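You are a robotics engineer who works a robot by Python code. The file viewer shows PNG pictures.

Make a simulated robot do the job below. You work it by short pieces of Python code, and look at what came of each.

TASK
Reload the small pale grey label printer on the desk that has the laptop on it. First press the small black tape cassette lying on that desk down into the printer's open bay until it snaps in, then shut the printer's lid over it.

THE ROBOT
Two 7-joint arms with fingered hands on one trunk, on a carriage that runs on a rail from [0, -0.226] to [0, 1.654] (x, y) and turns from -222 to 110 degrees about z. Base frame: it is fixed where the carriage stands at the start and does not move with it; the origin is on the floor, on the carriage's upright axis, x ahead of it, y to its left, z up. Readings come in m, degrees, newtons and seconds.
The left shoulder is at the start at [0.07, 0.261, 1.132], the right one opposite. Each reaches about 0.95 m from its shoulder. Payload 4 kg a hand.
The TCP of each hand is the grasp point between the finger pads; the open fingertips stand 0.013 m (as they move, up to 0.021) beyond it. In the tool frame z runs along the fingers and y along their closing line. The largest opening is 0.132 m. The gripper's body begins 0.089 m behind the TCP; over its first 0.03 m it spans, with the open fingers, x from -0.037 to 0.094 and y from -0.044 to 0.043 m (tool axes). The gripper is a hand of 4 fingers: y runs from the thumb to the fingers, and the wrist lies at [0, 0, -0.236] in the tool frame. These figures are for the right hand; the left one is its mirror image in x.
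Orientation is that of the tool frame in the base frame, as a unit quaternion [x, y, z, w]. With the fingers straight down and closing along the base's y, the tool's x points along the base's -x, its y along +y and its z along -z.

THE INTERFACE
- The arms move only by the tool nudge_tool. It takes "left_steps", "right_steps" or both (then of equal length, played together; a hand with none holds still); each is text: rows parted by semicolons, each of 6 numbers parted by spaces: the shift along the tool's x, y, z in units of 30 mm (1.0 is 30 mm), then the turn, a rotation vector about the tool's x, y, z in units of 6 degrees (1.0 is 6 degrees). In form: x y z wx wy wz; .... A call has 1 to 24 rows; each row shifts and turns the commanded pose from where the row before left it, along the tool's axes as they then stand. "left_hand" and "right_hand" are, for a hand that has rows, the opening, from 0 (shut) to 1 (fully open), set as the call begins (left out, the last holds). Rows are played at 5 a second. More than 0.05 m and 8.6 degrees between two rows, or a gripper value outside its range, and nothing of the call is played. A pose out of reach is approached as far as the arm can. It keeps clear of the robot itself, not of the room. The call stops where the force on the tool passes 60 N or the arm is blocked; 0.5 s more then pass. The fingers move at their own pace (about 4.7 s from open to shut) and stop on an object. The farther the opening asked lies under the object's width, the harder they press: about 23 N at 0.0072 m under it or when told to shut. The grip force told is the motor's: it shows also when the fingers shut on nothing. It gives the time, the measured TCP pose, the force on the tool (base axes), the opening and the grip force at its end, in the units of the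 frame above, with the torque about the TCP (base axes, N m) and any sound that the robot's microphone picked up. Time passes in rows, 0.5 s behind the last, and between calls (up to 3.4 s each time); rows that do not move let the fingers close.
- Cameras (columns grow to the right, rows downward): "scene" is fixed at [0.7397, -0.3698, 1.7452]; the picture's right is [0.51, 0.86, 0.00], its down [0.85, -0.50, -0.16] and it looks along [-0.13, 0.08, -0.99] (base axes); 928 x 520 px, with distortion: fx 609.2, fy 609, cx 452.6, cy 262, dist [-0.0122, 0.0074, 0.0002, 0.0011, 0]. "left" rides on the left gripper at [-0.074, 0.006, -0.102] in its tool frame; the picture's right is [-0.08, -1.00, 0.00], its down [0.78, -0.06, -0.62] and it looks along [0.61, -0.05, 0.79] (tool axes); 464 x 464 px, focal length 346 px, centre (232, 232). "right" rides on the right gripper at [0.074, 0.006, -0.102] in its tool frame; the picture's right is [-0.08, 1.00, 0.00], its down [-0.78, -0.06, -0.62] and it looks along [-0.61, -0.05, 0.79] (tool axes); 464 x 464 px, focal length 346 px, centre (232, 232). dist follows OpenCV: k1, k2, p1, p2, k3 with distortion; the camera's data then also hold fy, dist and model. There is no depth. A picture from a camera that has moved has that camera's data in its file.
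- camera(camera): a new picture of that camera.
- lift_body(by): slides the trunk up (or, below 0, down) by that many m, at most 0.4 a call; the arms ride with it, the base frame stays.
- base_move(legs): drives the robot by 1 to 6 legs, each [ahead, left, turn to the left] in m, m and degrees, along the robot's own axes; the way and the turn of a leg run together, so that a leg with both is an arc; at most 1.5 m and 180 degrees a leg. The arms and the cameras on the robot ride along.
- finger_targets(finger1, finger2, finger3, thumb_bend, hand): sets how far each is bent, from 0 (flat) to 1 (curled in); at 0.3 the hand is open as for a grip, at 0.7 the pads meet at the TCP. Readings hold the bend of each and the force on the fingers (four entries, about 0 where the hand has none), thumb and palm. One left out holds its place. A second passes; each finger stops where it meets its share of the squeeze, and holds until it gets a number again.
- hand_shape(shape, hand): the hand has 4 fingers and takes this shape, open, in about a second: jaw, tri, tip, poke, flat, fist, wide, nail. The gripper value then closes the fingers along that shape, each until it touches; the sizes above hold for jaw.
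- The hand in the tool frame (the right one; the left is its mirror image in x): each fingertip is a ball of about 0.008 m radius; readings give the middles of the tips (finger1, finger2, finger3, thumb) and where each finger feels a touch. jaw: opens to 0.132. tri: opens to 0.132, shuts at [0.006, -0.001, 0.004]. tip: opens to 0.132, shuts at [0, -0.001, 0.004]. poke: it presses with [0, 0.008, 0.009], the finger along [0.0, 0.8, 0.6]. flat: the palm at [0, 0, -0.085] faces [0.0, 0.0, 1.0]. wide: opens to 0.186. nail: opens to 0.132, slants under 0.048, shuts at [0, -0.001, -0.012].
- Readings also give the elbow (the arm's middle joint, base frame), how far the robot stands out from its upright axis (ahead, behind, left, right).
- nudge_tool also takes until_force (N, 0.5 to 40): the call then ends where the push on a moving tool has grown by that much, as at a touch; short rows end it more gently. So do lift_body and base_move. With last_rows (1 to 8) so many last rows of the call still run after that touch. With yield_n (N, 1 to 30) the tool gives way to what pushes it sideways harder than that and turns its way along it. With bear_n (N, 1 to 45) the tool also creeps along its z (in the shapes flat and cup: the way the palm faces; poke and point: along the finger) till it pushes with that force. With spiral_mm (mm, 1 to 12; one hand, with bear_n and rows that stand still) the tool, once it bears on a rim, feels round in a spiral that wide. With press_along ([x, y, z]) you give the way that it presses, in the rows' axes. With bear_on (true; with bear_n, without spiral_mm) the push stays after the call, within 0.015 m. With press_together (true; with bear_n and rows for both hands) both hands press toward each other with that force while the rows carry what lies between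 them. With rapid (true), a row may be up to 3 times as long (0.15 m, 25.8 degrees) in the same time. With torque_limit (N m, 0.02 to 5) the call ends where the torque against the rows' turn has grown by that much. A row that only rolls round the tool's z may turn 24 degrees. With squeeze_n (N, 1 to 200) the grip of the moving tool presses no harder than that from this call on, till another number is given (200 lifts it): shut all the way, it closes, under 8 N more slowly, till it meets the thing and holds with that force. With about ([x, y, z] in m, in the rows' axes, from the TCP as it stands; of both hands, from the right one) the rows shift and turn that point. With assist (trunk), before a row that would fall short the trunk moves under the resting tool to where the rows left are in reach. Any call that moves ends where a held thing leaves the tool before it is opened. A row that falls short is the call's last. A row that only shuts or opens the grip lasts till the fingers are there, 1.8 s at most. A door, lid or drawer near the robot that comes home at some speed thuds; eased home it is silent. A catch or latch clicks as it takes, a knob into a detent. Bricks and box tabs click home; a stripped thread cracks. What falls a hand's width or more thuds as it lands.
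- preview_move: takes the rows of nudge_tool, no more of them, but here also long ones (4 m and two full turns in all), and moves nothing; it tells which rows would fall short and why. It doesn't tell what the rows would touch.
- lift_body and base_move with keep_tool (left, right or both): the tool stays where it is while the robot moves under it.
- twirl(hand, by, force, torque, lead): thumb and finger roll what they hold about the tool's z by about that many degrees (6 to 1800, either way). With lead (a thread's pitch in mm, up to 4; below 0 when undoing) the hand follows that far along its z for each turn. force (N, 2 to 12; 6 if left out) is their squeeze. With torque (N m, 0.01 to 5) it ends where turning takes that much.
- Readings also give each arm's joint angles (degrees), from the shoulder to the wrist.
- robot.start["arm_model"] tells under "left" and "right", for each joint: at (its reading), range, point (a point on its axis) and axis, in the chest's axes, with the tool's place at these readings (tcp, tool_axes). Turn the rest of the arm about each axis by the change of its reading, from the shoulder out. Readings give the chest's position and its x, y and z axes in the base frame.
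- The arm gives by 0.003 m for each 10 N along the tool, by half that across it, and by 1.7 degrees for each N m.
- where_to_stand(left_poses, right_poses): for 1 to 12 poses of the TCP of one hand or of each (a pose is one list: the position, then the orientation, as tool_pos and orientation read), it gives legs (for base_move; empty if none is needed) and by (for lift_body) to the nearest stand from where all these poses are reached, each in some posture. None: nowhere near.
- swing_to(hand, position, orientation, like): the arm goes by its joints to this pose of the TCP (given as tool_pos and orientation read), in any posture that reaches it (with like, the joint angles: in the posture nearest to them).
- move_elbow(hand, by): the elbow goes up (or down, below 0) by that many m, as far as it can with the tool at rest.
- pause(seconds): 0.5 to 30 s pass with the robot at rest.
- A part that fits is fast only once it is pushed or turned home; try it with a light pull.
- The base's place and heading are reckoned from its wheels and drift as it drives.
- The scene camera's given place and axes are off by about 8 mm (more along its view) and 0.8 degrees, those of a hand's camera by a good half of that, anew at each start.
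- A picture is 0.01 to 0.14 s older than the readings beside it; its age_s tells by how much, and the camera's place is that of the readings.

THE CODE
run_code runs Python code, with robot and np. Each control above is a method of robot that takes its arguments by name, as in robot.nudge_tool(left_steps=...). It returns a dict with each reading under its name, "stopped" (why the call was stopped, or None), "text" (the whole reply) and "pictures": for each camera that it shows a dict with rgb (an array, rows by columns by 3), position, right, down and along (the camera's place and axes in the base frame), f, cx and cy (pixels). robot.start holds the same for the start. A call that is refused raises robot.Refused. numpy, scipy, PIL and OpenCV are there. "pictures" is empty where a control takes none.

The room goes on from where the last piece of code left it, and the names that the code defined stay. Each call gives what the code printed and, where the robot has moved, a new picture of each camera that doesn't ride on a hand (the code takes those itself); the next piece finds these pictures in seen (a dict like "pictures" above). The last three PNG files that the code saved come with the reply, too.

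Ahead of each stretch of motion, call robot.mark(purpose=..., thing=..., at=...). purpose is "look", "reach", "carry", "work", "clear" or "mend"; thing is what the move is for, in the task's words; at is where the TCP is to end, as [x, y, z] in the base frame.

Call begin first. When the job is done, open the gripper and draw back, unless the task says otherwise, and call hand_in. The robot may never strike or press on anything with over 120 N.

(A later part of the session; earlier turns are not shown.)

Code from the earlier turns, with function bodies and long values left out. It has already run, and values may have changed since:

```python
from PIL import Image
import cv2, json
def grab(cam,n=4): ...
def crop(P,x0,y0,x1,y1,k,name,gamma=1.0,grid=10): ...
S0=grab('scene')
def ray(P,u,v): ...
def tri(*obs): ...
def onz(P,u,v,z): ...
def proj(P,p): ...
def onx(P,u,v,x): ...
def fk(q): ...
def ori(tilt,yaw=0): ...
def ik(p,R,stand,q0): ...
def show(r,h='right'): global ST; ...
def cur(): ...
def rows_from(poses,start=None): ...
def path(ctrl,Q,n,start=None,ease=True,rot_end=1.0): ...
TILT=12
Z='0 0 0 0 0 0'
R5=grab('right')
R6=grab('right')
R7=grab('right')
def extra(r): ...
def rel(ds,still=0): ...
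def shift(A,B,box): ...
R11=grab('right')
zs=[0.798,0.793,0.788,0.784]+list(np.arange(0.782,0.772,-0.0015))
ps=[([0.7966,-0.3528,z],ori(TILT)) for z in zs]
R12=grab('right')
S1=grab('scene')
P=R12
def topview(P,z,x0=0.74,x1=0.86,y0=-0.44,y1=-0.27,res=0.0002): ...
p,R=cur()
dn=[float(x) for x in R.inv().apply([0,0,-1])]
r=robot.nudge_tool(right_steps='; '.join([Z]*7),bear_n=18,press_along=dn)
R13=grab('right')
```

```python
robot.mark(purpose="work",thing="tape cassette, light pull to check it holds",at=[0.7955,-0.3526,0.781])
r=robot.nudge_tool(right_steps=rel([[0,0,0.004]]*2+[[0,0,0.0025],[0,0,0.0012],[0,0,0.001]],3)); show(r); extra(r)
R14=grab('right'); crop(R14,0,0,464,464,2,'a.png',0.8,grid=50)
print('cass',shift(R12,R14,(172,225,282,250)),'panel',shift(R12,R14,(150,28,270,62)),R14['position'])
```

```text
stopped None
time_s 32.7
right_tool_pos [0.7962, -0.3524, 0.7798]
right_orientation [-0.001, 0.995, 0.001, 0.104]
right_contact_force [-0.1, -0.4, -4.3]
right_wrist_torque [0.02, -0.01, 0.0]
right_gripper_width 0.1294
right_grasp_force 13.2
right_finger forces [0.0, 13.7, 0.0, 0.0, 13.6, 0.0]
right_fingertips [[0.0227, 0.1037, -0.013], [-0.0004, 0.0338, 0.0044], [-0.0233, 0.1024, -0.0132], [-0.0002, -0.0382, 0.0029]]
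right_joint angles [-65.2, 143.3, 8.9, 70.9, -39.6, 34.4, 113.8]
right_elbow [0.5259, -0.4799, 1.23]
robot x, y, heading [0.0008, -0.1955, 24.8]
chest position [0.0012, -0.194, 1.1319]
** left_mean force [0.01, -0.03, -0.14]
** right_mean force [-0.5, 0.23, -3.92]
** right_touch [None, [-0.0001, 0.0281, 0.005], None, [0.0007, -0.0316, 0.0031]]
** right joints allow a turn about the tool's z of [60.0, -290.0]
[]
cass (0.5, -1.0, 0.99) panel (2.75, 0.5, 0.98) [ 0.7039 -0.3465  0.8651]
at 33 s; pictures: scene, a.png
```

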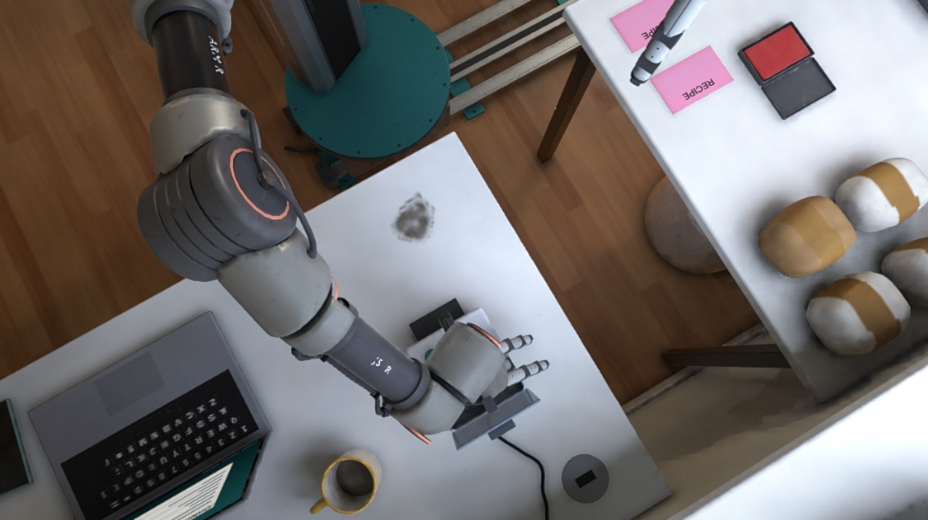

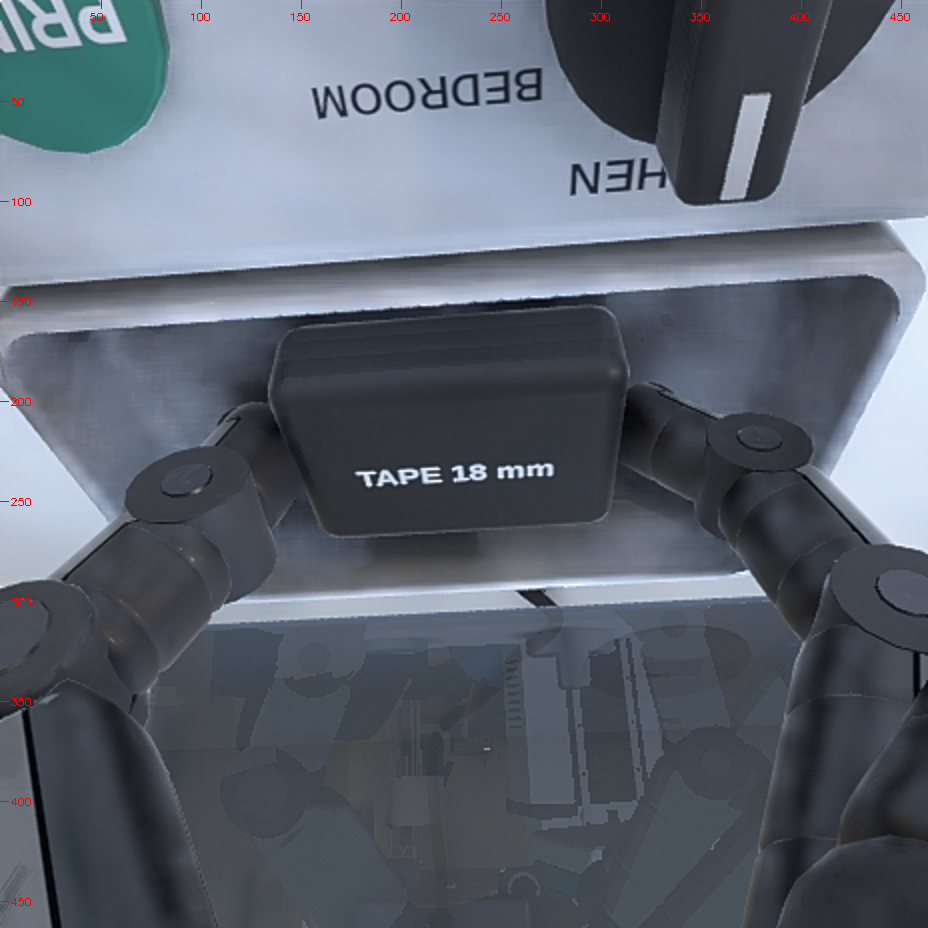

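```python
robot.mark(purpose="clear",thing="tape cassette",at=[0.796,-0.3526,0.782])
r=robot.finger_targets(finger2=0.515,thumb_bend=0.50,hand="right"); show(r); extra(r)
R15=grab('right'); crop(R15,0,0,464,464,2,'a.png',0.8,grid=50)
def tri_line(*obs):
    A=[];b=[]
    for o in obs:
        p,d=ray(*o); n=np.array([-d[2],d[0]]); n/=np.linalg.norm(n); A.append(n); b.append(n@p[[0,2]])
    return np.linalg.lstsq(np.array(A),np.array(b),rcond=None)[0]
print('lid top outer',tri_line((R5,300,326),(R6,300,444)))
print('lid bottom',tri_line((R5,330,189.5),(R6,320,242.5),(R7,320,301)))
print('back rim outer',tri_line((R5,325,187.5),(R11,320,250.5),(R7,350,287.5)))
print('front rim inner',tri_line((R5,340,60.5),(R6,390,80.5),(R7,420,136)))
S2=grab('scene'); print('lid tab',shift(S0,S2,(480,420,525,445)),'lid corner',shift(S0,S2,(450,435,475,455)))
print('tab',[onz(S0,*p,0.872) for p in [(487.5,434),(491.7,441.3),(515,427.5),(511,420),(457,451),(540.5,401)]])
```

```text
stopped None
time_s 33.8
right_tool_pos [0.7958, -0.3535, 0.7821]
right_orientation [-0.001, 0.994, 0.0, 0.105]
right_contact_force [0.6, -0.5, -0.6]
right_wrist_torque [0.02, -0.03, 0.0]
right_gripper_width 0.1346
right_grasp_force 0.1
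right_finger forces [0.0, 0.0, 0.0, 0.0, 0.1, 0.1]
right_fingertips [[0.0227, 0.1037, -0.013], [0.0001, 0.0402, 0.0049], [-0.0233, 0.1024, -0.0132], [-0.0001, -0.044, 0.0032]]
right_joint angles [-65.0, 143.4, 8.9, 70.9, -39.7, 34.4, 113.9]
right_elbow [0.5258, -0.4782, 1.2317]
robot x, y, heading [0.0008, -0.1955, 24.8]
chest position [-0.0004, -0.195, 1.1319]
** left_mean force [0.0, 0.04, -0.08]
** right_mean force [0.1, -0.17, -1.36]
[]
lid top outer [0.8534 0.8738]
lid bottom [0.8355 0.7962]
back rim outer [0.843  0.7864]
front rim inner [0.7615 0.7908]
lid tab (0.0, -0.75, 0.99) lid corner (0.25, -1.0, 1.0)
tab [array([ 0.8546, -0.3812,  0.872 ]), array([ 0.866 , -0.3812,  0.872 ]), array([ 0.8665, -0.3437,  0.872 ]), array([ 0.8549, -0.3432,  0.872 ]), array([ 0.8528, -0.4294,  0.872 ]), array([ 0.8538, -0.2941,  0.872 ])]
at 34 s; pictures: scene, a.png
```

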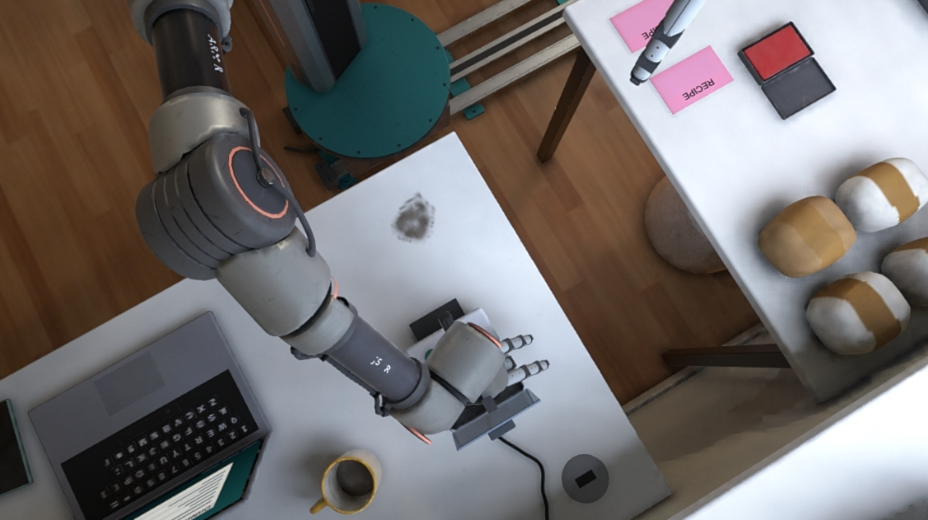

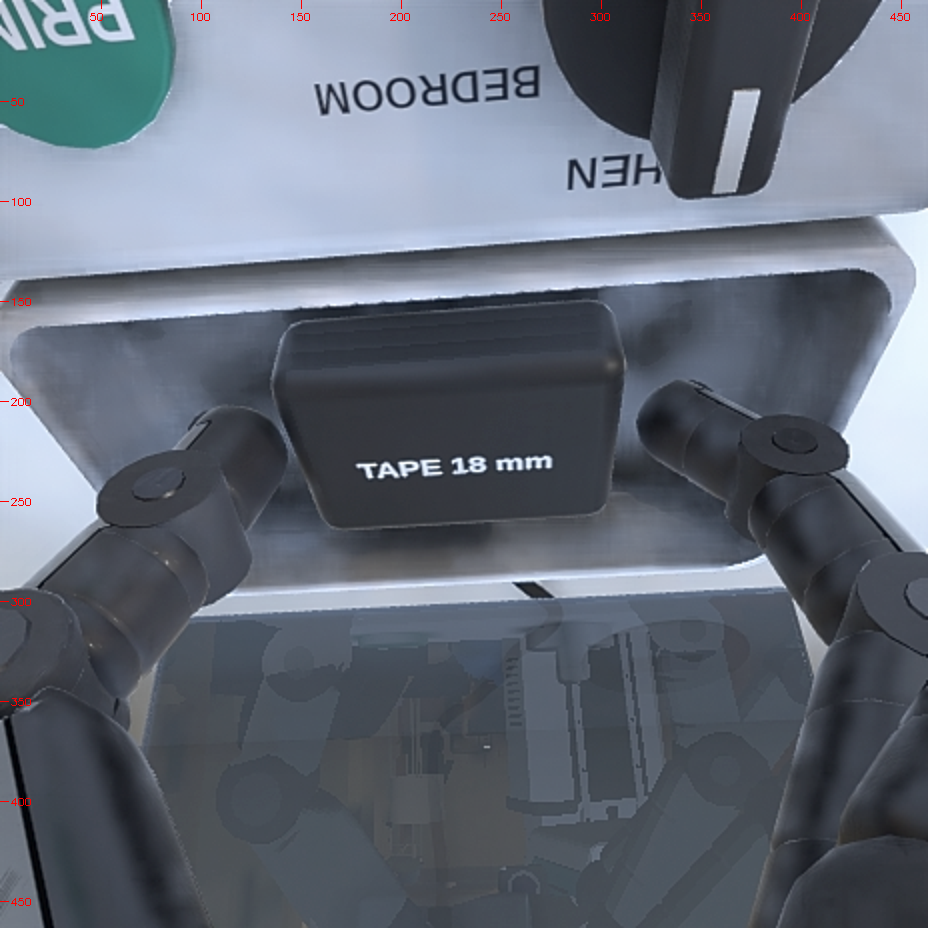

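```python
robot.mark(purpose="reach",thing="printer's lid",at=[0.871,-0.353,0.863])
wp=[(0.796,0.789),(0.796,0.804),(0.797,0.83),(0.80,0.858),(0.808,0.883),(0.822,0.900),(0.842,0.906),(0.861,0.902),(0.871,0.890),(0.873,0.875),(0.871,0.863)]
ps=[([x,-0.353,z],ori(TILT)) for x,z in wp]
pv=robot.preview_move(right_steps=rows_from(ps))['text']; print(pv)
if pv.startswith('every row'):
    r=robot.nudge_tool(right_steps=rows_from(ps)); show(r); extra(r)
    R16=grab('right'); crop(R16,0,0,464,464,2,'a.png',0.8,grid=50)
```

```text
every row is in reach
right fingertips at the last pose, as now bent (base frame): [[0.847, -0.249, 0.871], [0.873, -0.312, 0.858], [0.892, -0.249, 0.88], [0.872, -0.396, 0.86]]
stopped None
time_s 36.6
right_tool_pos [0.8689, -0.3537, 0.8616]
right_orientation [0.004, 0.995, 0.0, 0.102]
right_contact_force [0.0, -0.2, 0.0]
right_wrist_torque [0.0, 0.0, 0.01]
right_gripper_width 0.1343
right_grasp_force 0.0
right_finger forces [0.1, 0.0, 0.1, 0.1, 0.0, 0.1]
right_fingertips [[0.0227, 0.1037, -0.013], [-0.0003, 0.0388, 0.005], [-0.0233, 0.1024, -0.0132], [-0.0004, -0.043, 0.0029]]
right_joint angles [-66.6, 146.6, 9.8, 51.5, -27.5, 50.2, 101.7]
right_elbow [0.5327, -0.4575, 1.2289]
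robot x, y, heading [0.0008, -0.1955, 24.8]
chest position [-0.0003, -0.1951, 1.1321]
** right joints allow a turn about the tool's z of [0.0, 0.0]
[]
at 37 s; pictures: scene, a.png
```

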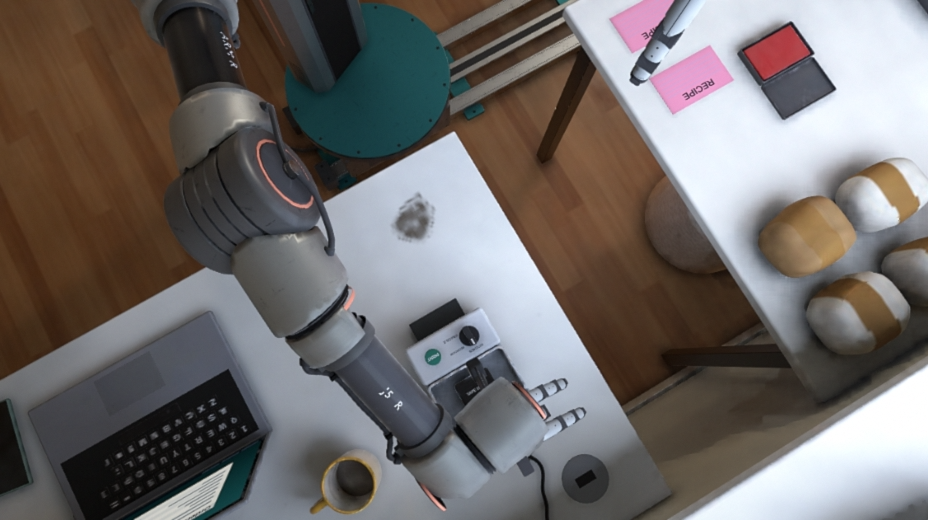

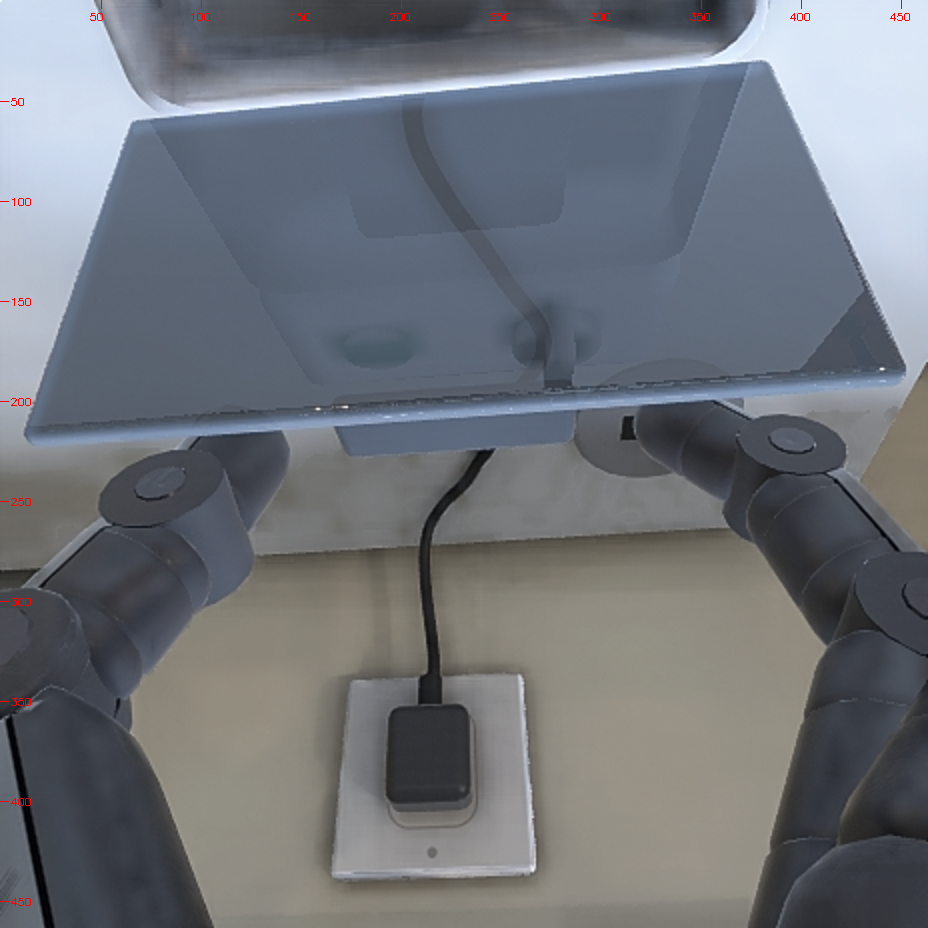

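```python
H=np.array([0.838,0.793])
ps=[]
for i,ph in enumerate(np.arange(110,9,-6.25)):
    rr=max(0.067,0.070-0.0015*i); a=np.radians(ph)
    ps.append(([H[0]-rr*np.cos(a)-0.001,-0.353,H[1]+rr*np.sin(a)+0.004],ori(TILT)))
x=ps[-1][0][0]; z=ps[-1][0][2]
for k in range(1,7): ps.append(([x-0.0005,-0.353,z-0.002*k],ori(TILT)))
print(len(ps),ps[0][0],ps[-1][0])
pv=robot.preview_move(right_steps=rows_from(ps))['text']; print(pv)
if pv.startswith('every row'):
    robot.mark(purpose="work",thing="printer's lid",at=[0.7705,-0.353,0.802])
    r=robot.nudge_tool(right_steps=rows_from(ps),until_force=4); show(r); extra(r)
    R17=grab('right'); crop(R17,0,0,464,464,2,'a.png',0.8,grid=50)
```

```text
23 [np.float64(0.8609414100327968), -0.353, np.float64(0.8627784834550136)] [np.float64(0.770517880548182), -0.353, np.float64(0.7966344279036843)]
every row is in reach
right fingertips at the last pose, as now bent (base frame): [[0.748, -0.249, 0.805], [0.774, -0.313, 0.792], [0.793, -0.249, 0.815], [0.774, -0.395, 0.794]]
stopped stopped in row 22 (right hand): the force on the tool changed by as much as was asked; the commanded pose now lies on the row's line, as far along as the tool got
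time_s 43.1
right_tool_pos [0.7736, -0.3535, 0.8054]
right_orientation [-0.002, 0.994, 0.002, 0.105]
right_contact_force [-1.1, -0.8, 2.6]
right_wrist_torque [0.1, 0.02, 0.07]
right_gripper_width 0.133
right_grasp_force 1.8
right_finger forces [0.0, 3.5, 0.0, 0.0, 0.0, 0.1]
right_fingertips [[0.0227, 0.1037, -0.013], [0.0003, 0.0389, 0.006], [-0.0233, 0.1024, -0.0132], [0.0, -0.0424, 0.0048]]
right_joint angles [-59.1, 141.8, 8.2, 77.6, -45.3, 34.8, 118.9]
right_elbow [0.5148, -0.4924, 1.2587]
robot x, y, heading [0.0008, -0.1955, 24.8]
chest position [-0.0009, -0.1951, 1.1321]
** right_touch [None, [0.0053, 0.0407, 0.0147], None, None]
** right joints allow a turn about the tool's z of [60.0, -300.0]
** heard thud
** stopped in row 22 (right hand) the force on the tool changed by as much as was asked; the commanded pose now lies on the row's line, as far along as the tool got
['heard: thud', "stopped in row 22 (right hand): the force on the tool changed by as much as was asked; the commanded pose now lies on the row's line, as far along as the tool got"]
at 43 s; pictures: scene, a.png
```

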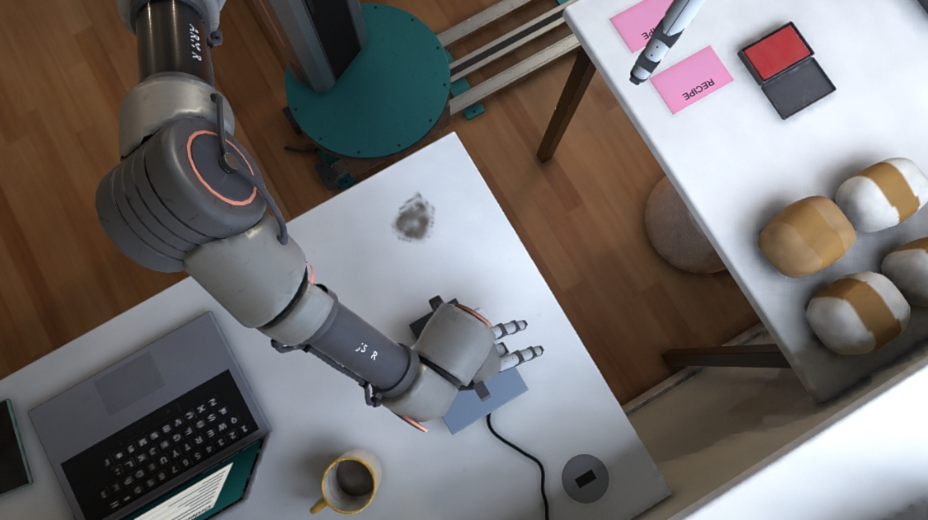

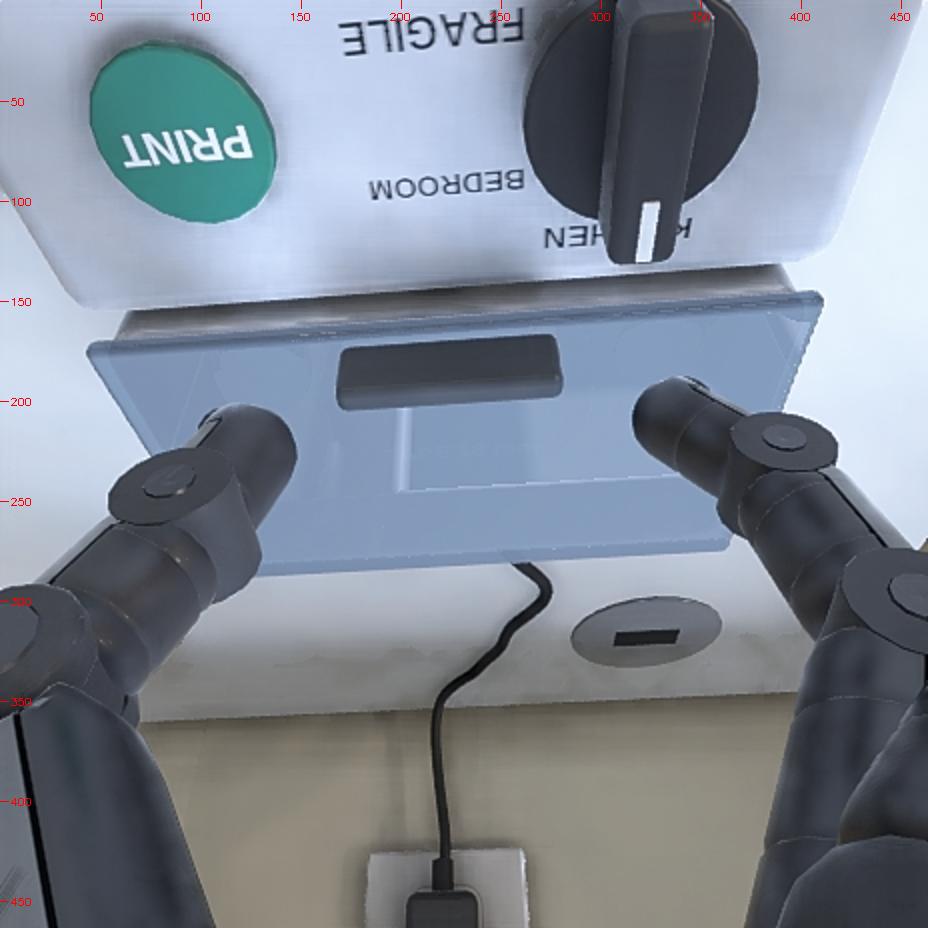

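```python
for z in (0.789,0.792,0.795):
    a,b,c=[onz(R17,*p,z) for p in [(42,174),(411.5,147.5),(364,273.5)]]; print(z,a,b,c,b[1]-a[1])
print('open lid width',[onx(R16,*p,0.851) for p in [(11.5,218),(452.5,186)]],[onx(R5,*p,0.8534) for p in [(111.5,334),(381.5,320.5)]])
crop(R17,20,120,440,300,4,'a.png',1.0,grid=20)
```

```text
0.789 [ 0.7603 -0.4232  0.789 ] [ 0.7602 -0.2867  0.789 ] [ 0.8431 -0.2856  0.789 ] 0.13655555284251586
0.792 [ 0.7579 -0.421   0.792 ] [ 0.7579 -0.2885  0.792 ] [ 0.8383 -0.2874  0.792 ] 0.13253527160083234
0.795 [ 0.7556 -0.4188  0.795 ] [ 0.7555 -0.2903  0.795 ] [ 0.8335 -0.2892  0.795 ] 0.12851499035914882
open lid width [array([ 0.851 , -0.4214,  0.8739]), array([ 0.851 , -0.288 ,  0.8739])] [array([ 0.8534, -0.4233,  0.873 ]), array([ 0.8534, -0.287 ,  0.8731])]
at 43 s; pictures: a.png
```

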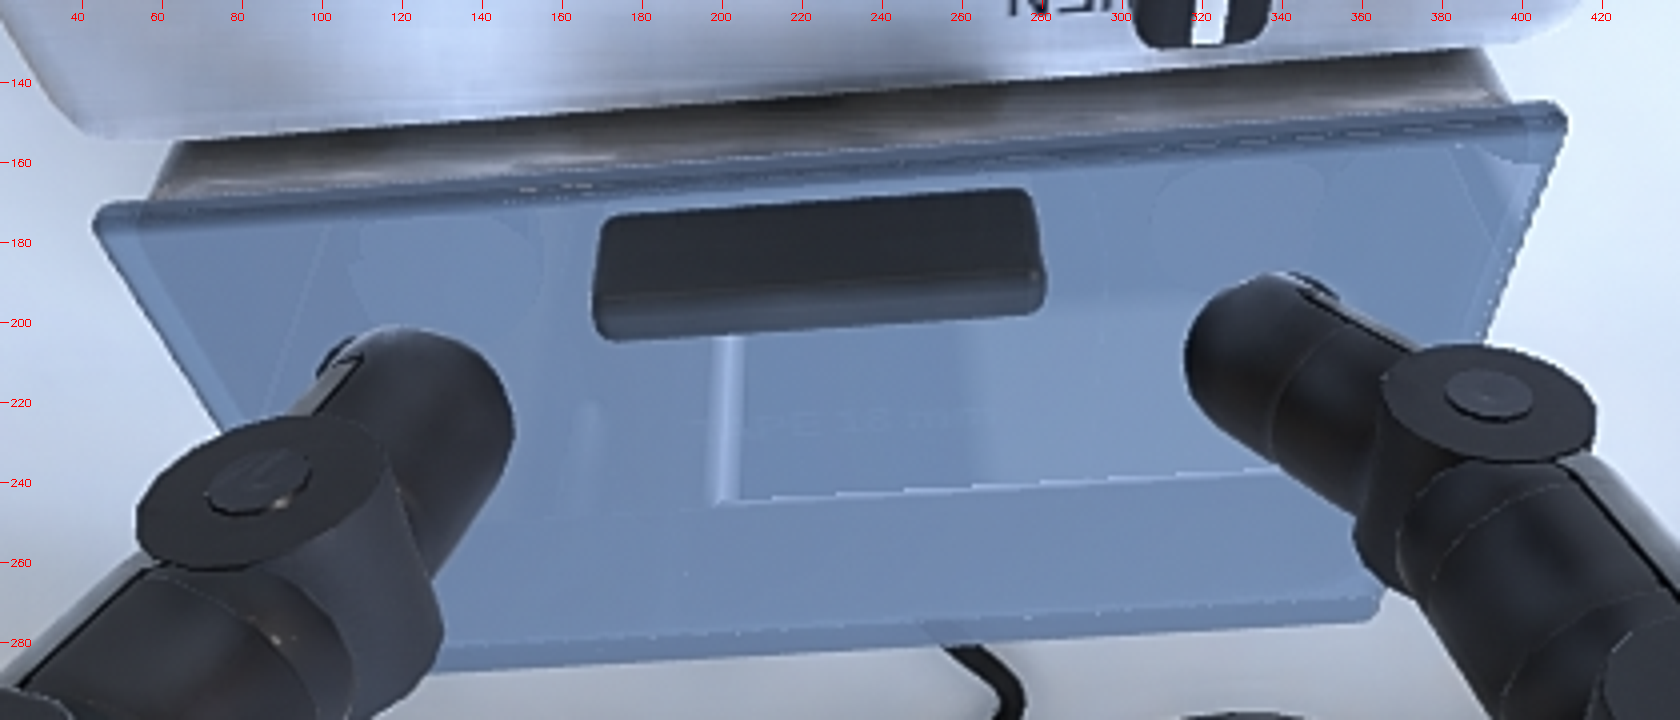

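```python
robot.mark(purpose="work",thing="printer's lid",at=[0.7736,-0.3535,0.804])
p,R=cur(); dn=[float(x) for x in R.inv().apply([0,0,-1])]
r=robot.nudge_tool(right_steps='; '.join([Z]*4),bear_n=11,press_along=dn); show(r); extra(r)
R18=grab('right'); crop(R18,0,0,464,464,2,'a.png',0.8,grid=50)
print('tab',shift(R17,R18,(160,163,290,210)),'panel',shift(R17,R18,(265,105,303,128)))
```

```text
stopped None
time_s 44.4
right_tool_pos [0.7735, -0.351, 0.8074]
right_orientation [-0.002, 0.994, 0.006, 0.106]
right_contact_force [-1.5, 1.1, 13.6]
right_wrist_torque [0.28, 0.02, 0.05]
right_gripper_width 0.134
right_grasp_force 6.8
right_finger forces [0.0, 10.1, 0.0, 0.1, 3.0, 0.0]
right_fingertips [[0.0227, 0.1037, -0.013], [0.0001, 0.0399, 0.0064], [-0.0233, 0.1024, -0.0132], [-0.0004, -0.0428, 0.0037]]
right_joint angles [-59.4, 141.7, 8.4, 77.6, -45.1, 34.4, 118.7]
right_elbow [0.5131, -0.4971, 1.2571]
robot x, y, heading [0.0008, -0.1955, 24.8]
chest position [-0.0008, -0.1945, 1.132]
** left_mean force [-0.16, 0.02, 0.03]
** right_mean force [-0.5, 0.8, 8.87]
** right_touch [None, [0.0048, 0.0406, 0.0152], None, [0.0059, -0.0477, 0.0142]]
** right joints allow a turn about the tool's z of [60.0, -300.0]
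[]
tab (-5.25, 1.25, 0.99) panel (-5.75, 1.0, 0.98)
at 44 s; pictures: scene, a.png
```

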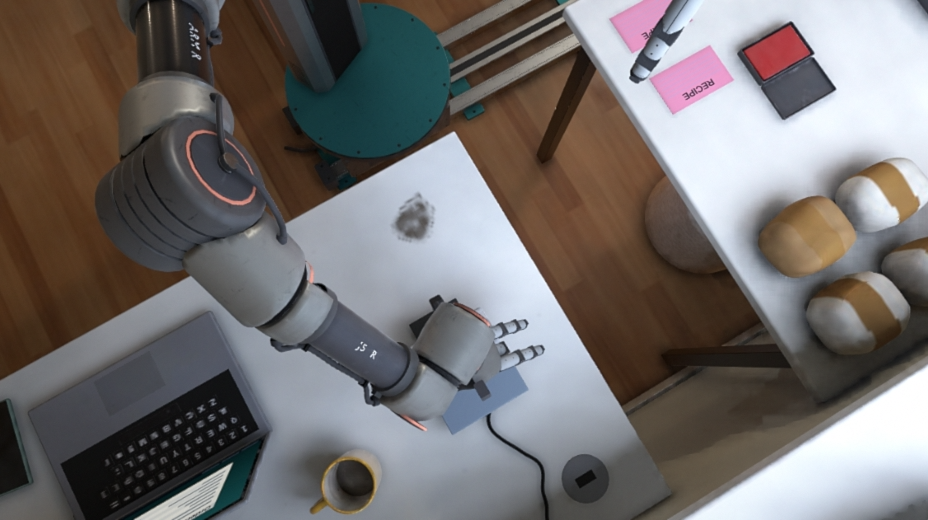

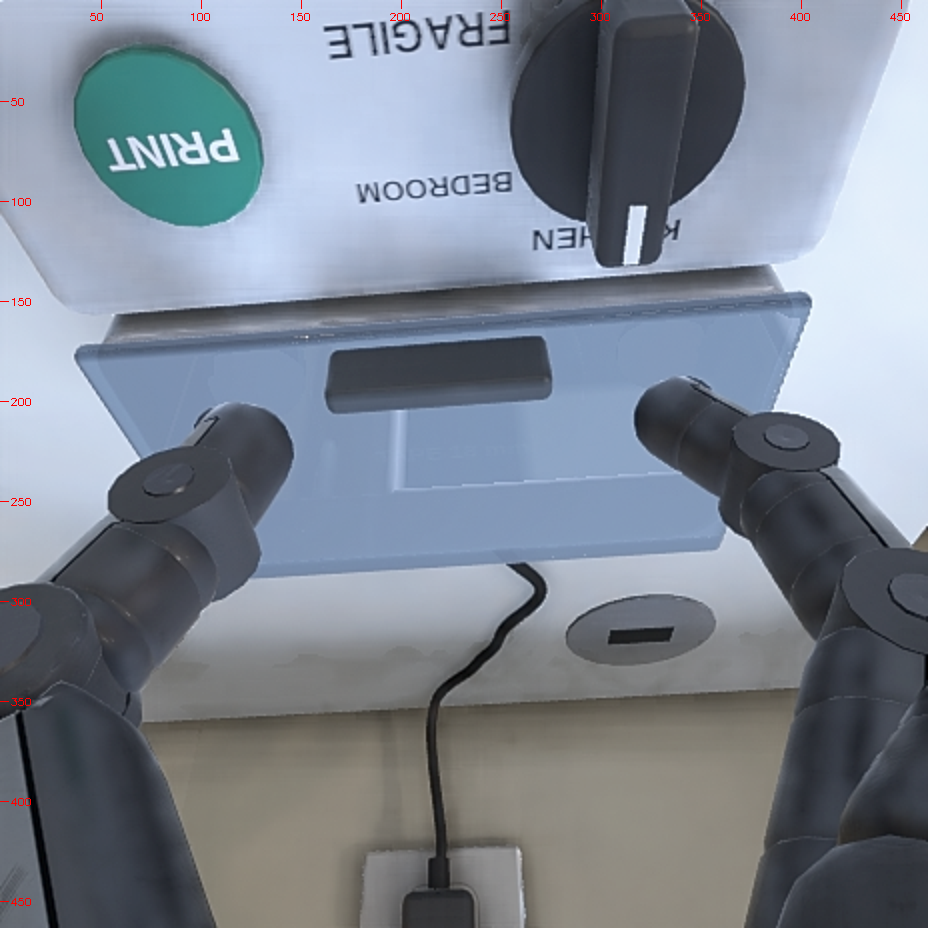

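```python
robot.mark(purpose="clear",thing="printer's lid",at=[0.62,-0.40,0.94])
ps=path([[0.773,-0.353,0.92],[0.62,-0.40,0.95]],ori(TILT),9)
pv=robot.preview_move(right_steps=rows_from(ps))['text']; print(pv)
r=robot.nudge_tool(right_steps=rows_from(ps),right_hand=1.0); show(r); extra(r)
R19=grab('right'); crop(R19,0,0,464,464,2,'a.png',0.9,grid=50)
S3=grab('scene'); crop(S3,395,290,555,460,6,'b.png',0.9)
print('btn',shift(S0,S3,(420,345,445,370)),'knob',shift(S0,S3,(455,322,483,350)),'mug',shift(S0,S3,(310,450,385,515)))
```

```text
every row is in reach
right fingertips at the last pose, as now bent (base frame): [[0.594, -0.296, 0.95], [0.621, -0.359, 0.937], [0.639, -0.296, 0.959], [0.62, -0.442, 0.94]]
stopped None
time_s 46.7
right_tool_pos [0.6203, -0.3986, 0.9425]
right_orientation [0.001, 0.994, -0.003, 0.106]
right_contact_force [0.0, -1.4, -0.7]
right_wrist_torque [0.01, -0.02, -0.04]
right_gripper_width 0.1319
right_grasp_force 0.0
right_finger forces [0.0, 0.1, 0.0, 0.0, 0.1, 0.0]
right_fingertips [[0.0228, 0.1007, -0.0109], [0.0001, 0.0743, 0.0049], [-0.0233, 0.1016, -0.011], [0.0007, -0.0757, 0.0044]]
right_joint angles [-18.1, 131.1, -2.9, 111.5, -68.4, 48.2, 139.3]
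right_elbow [0.3908, -0.6112, 1.3524]
robot x, y, heading [0.0008, -0.1955, 24.8]
chest position [-0.0006, -0.195, 1.1305]
** right joints allow a turn about the tool's z of [40.0, -310.0]
[]
btn (0.0, -0.75, 0.99) knob (0.0, -0.75, 1.0) mug (0.0, 0.0, 1.0)
at 47 s; pictures: scene, a.png, b.png
```

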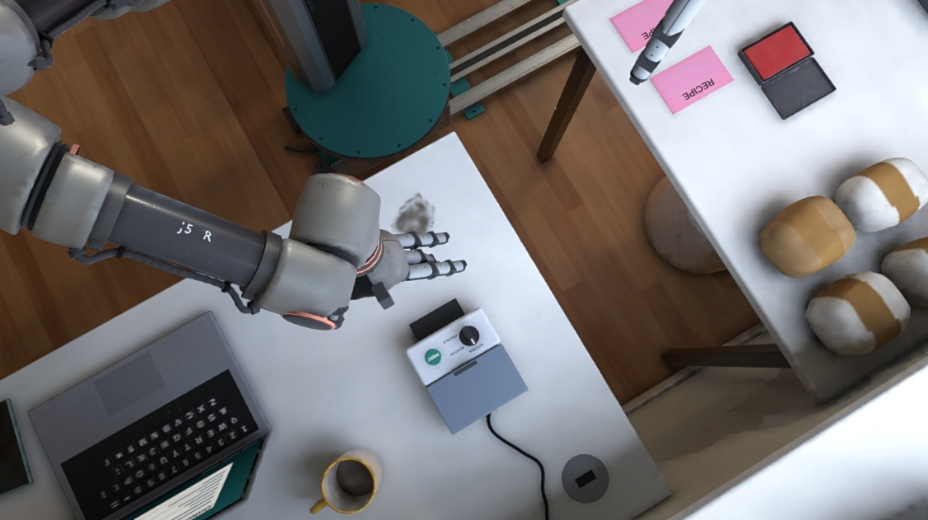

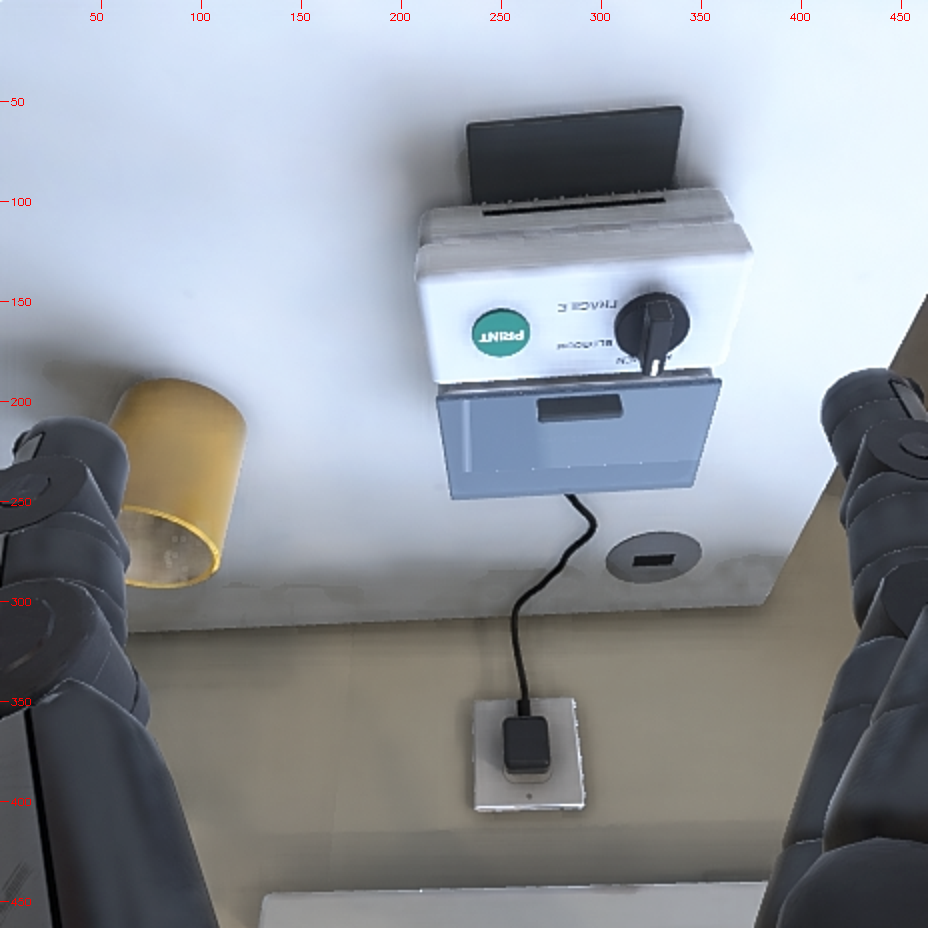

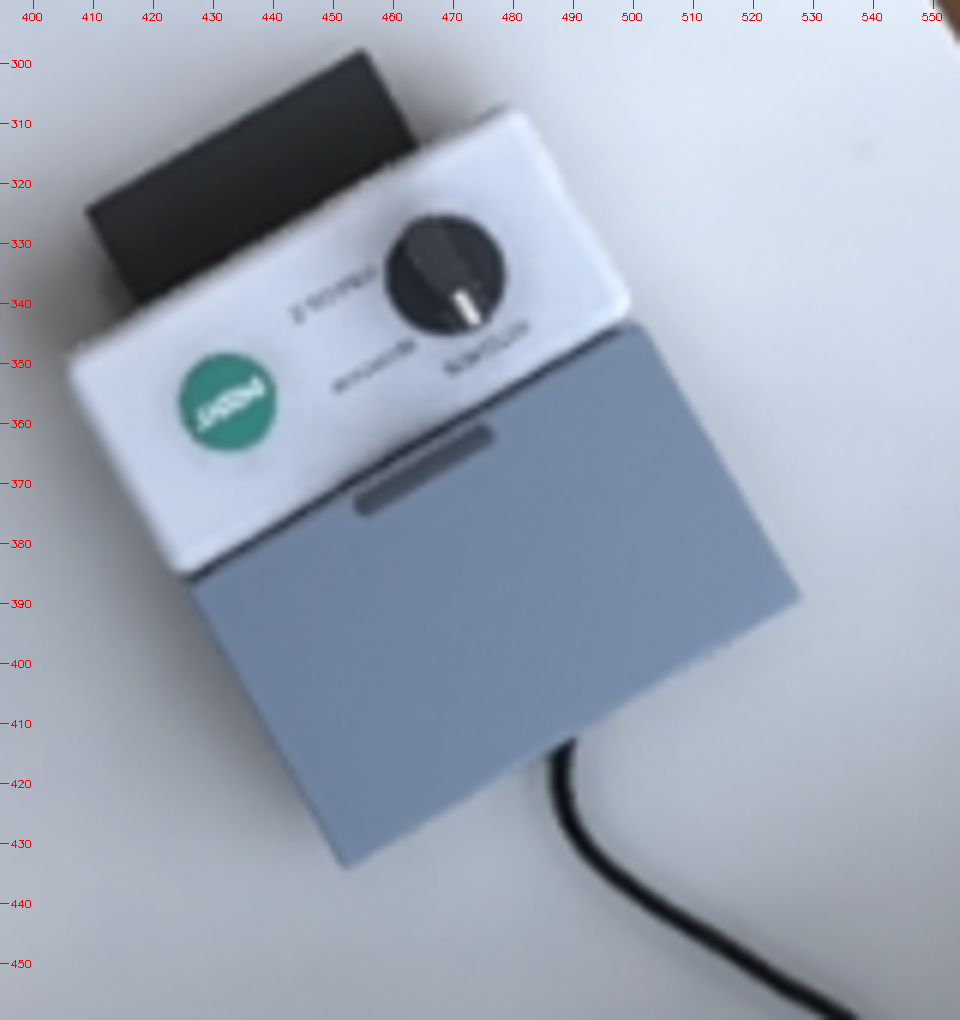

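Request:
hand_in()

```text
Handed in.
```

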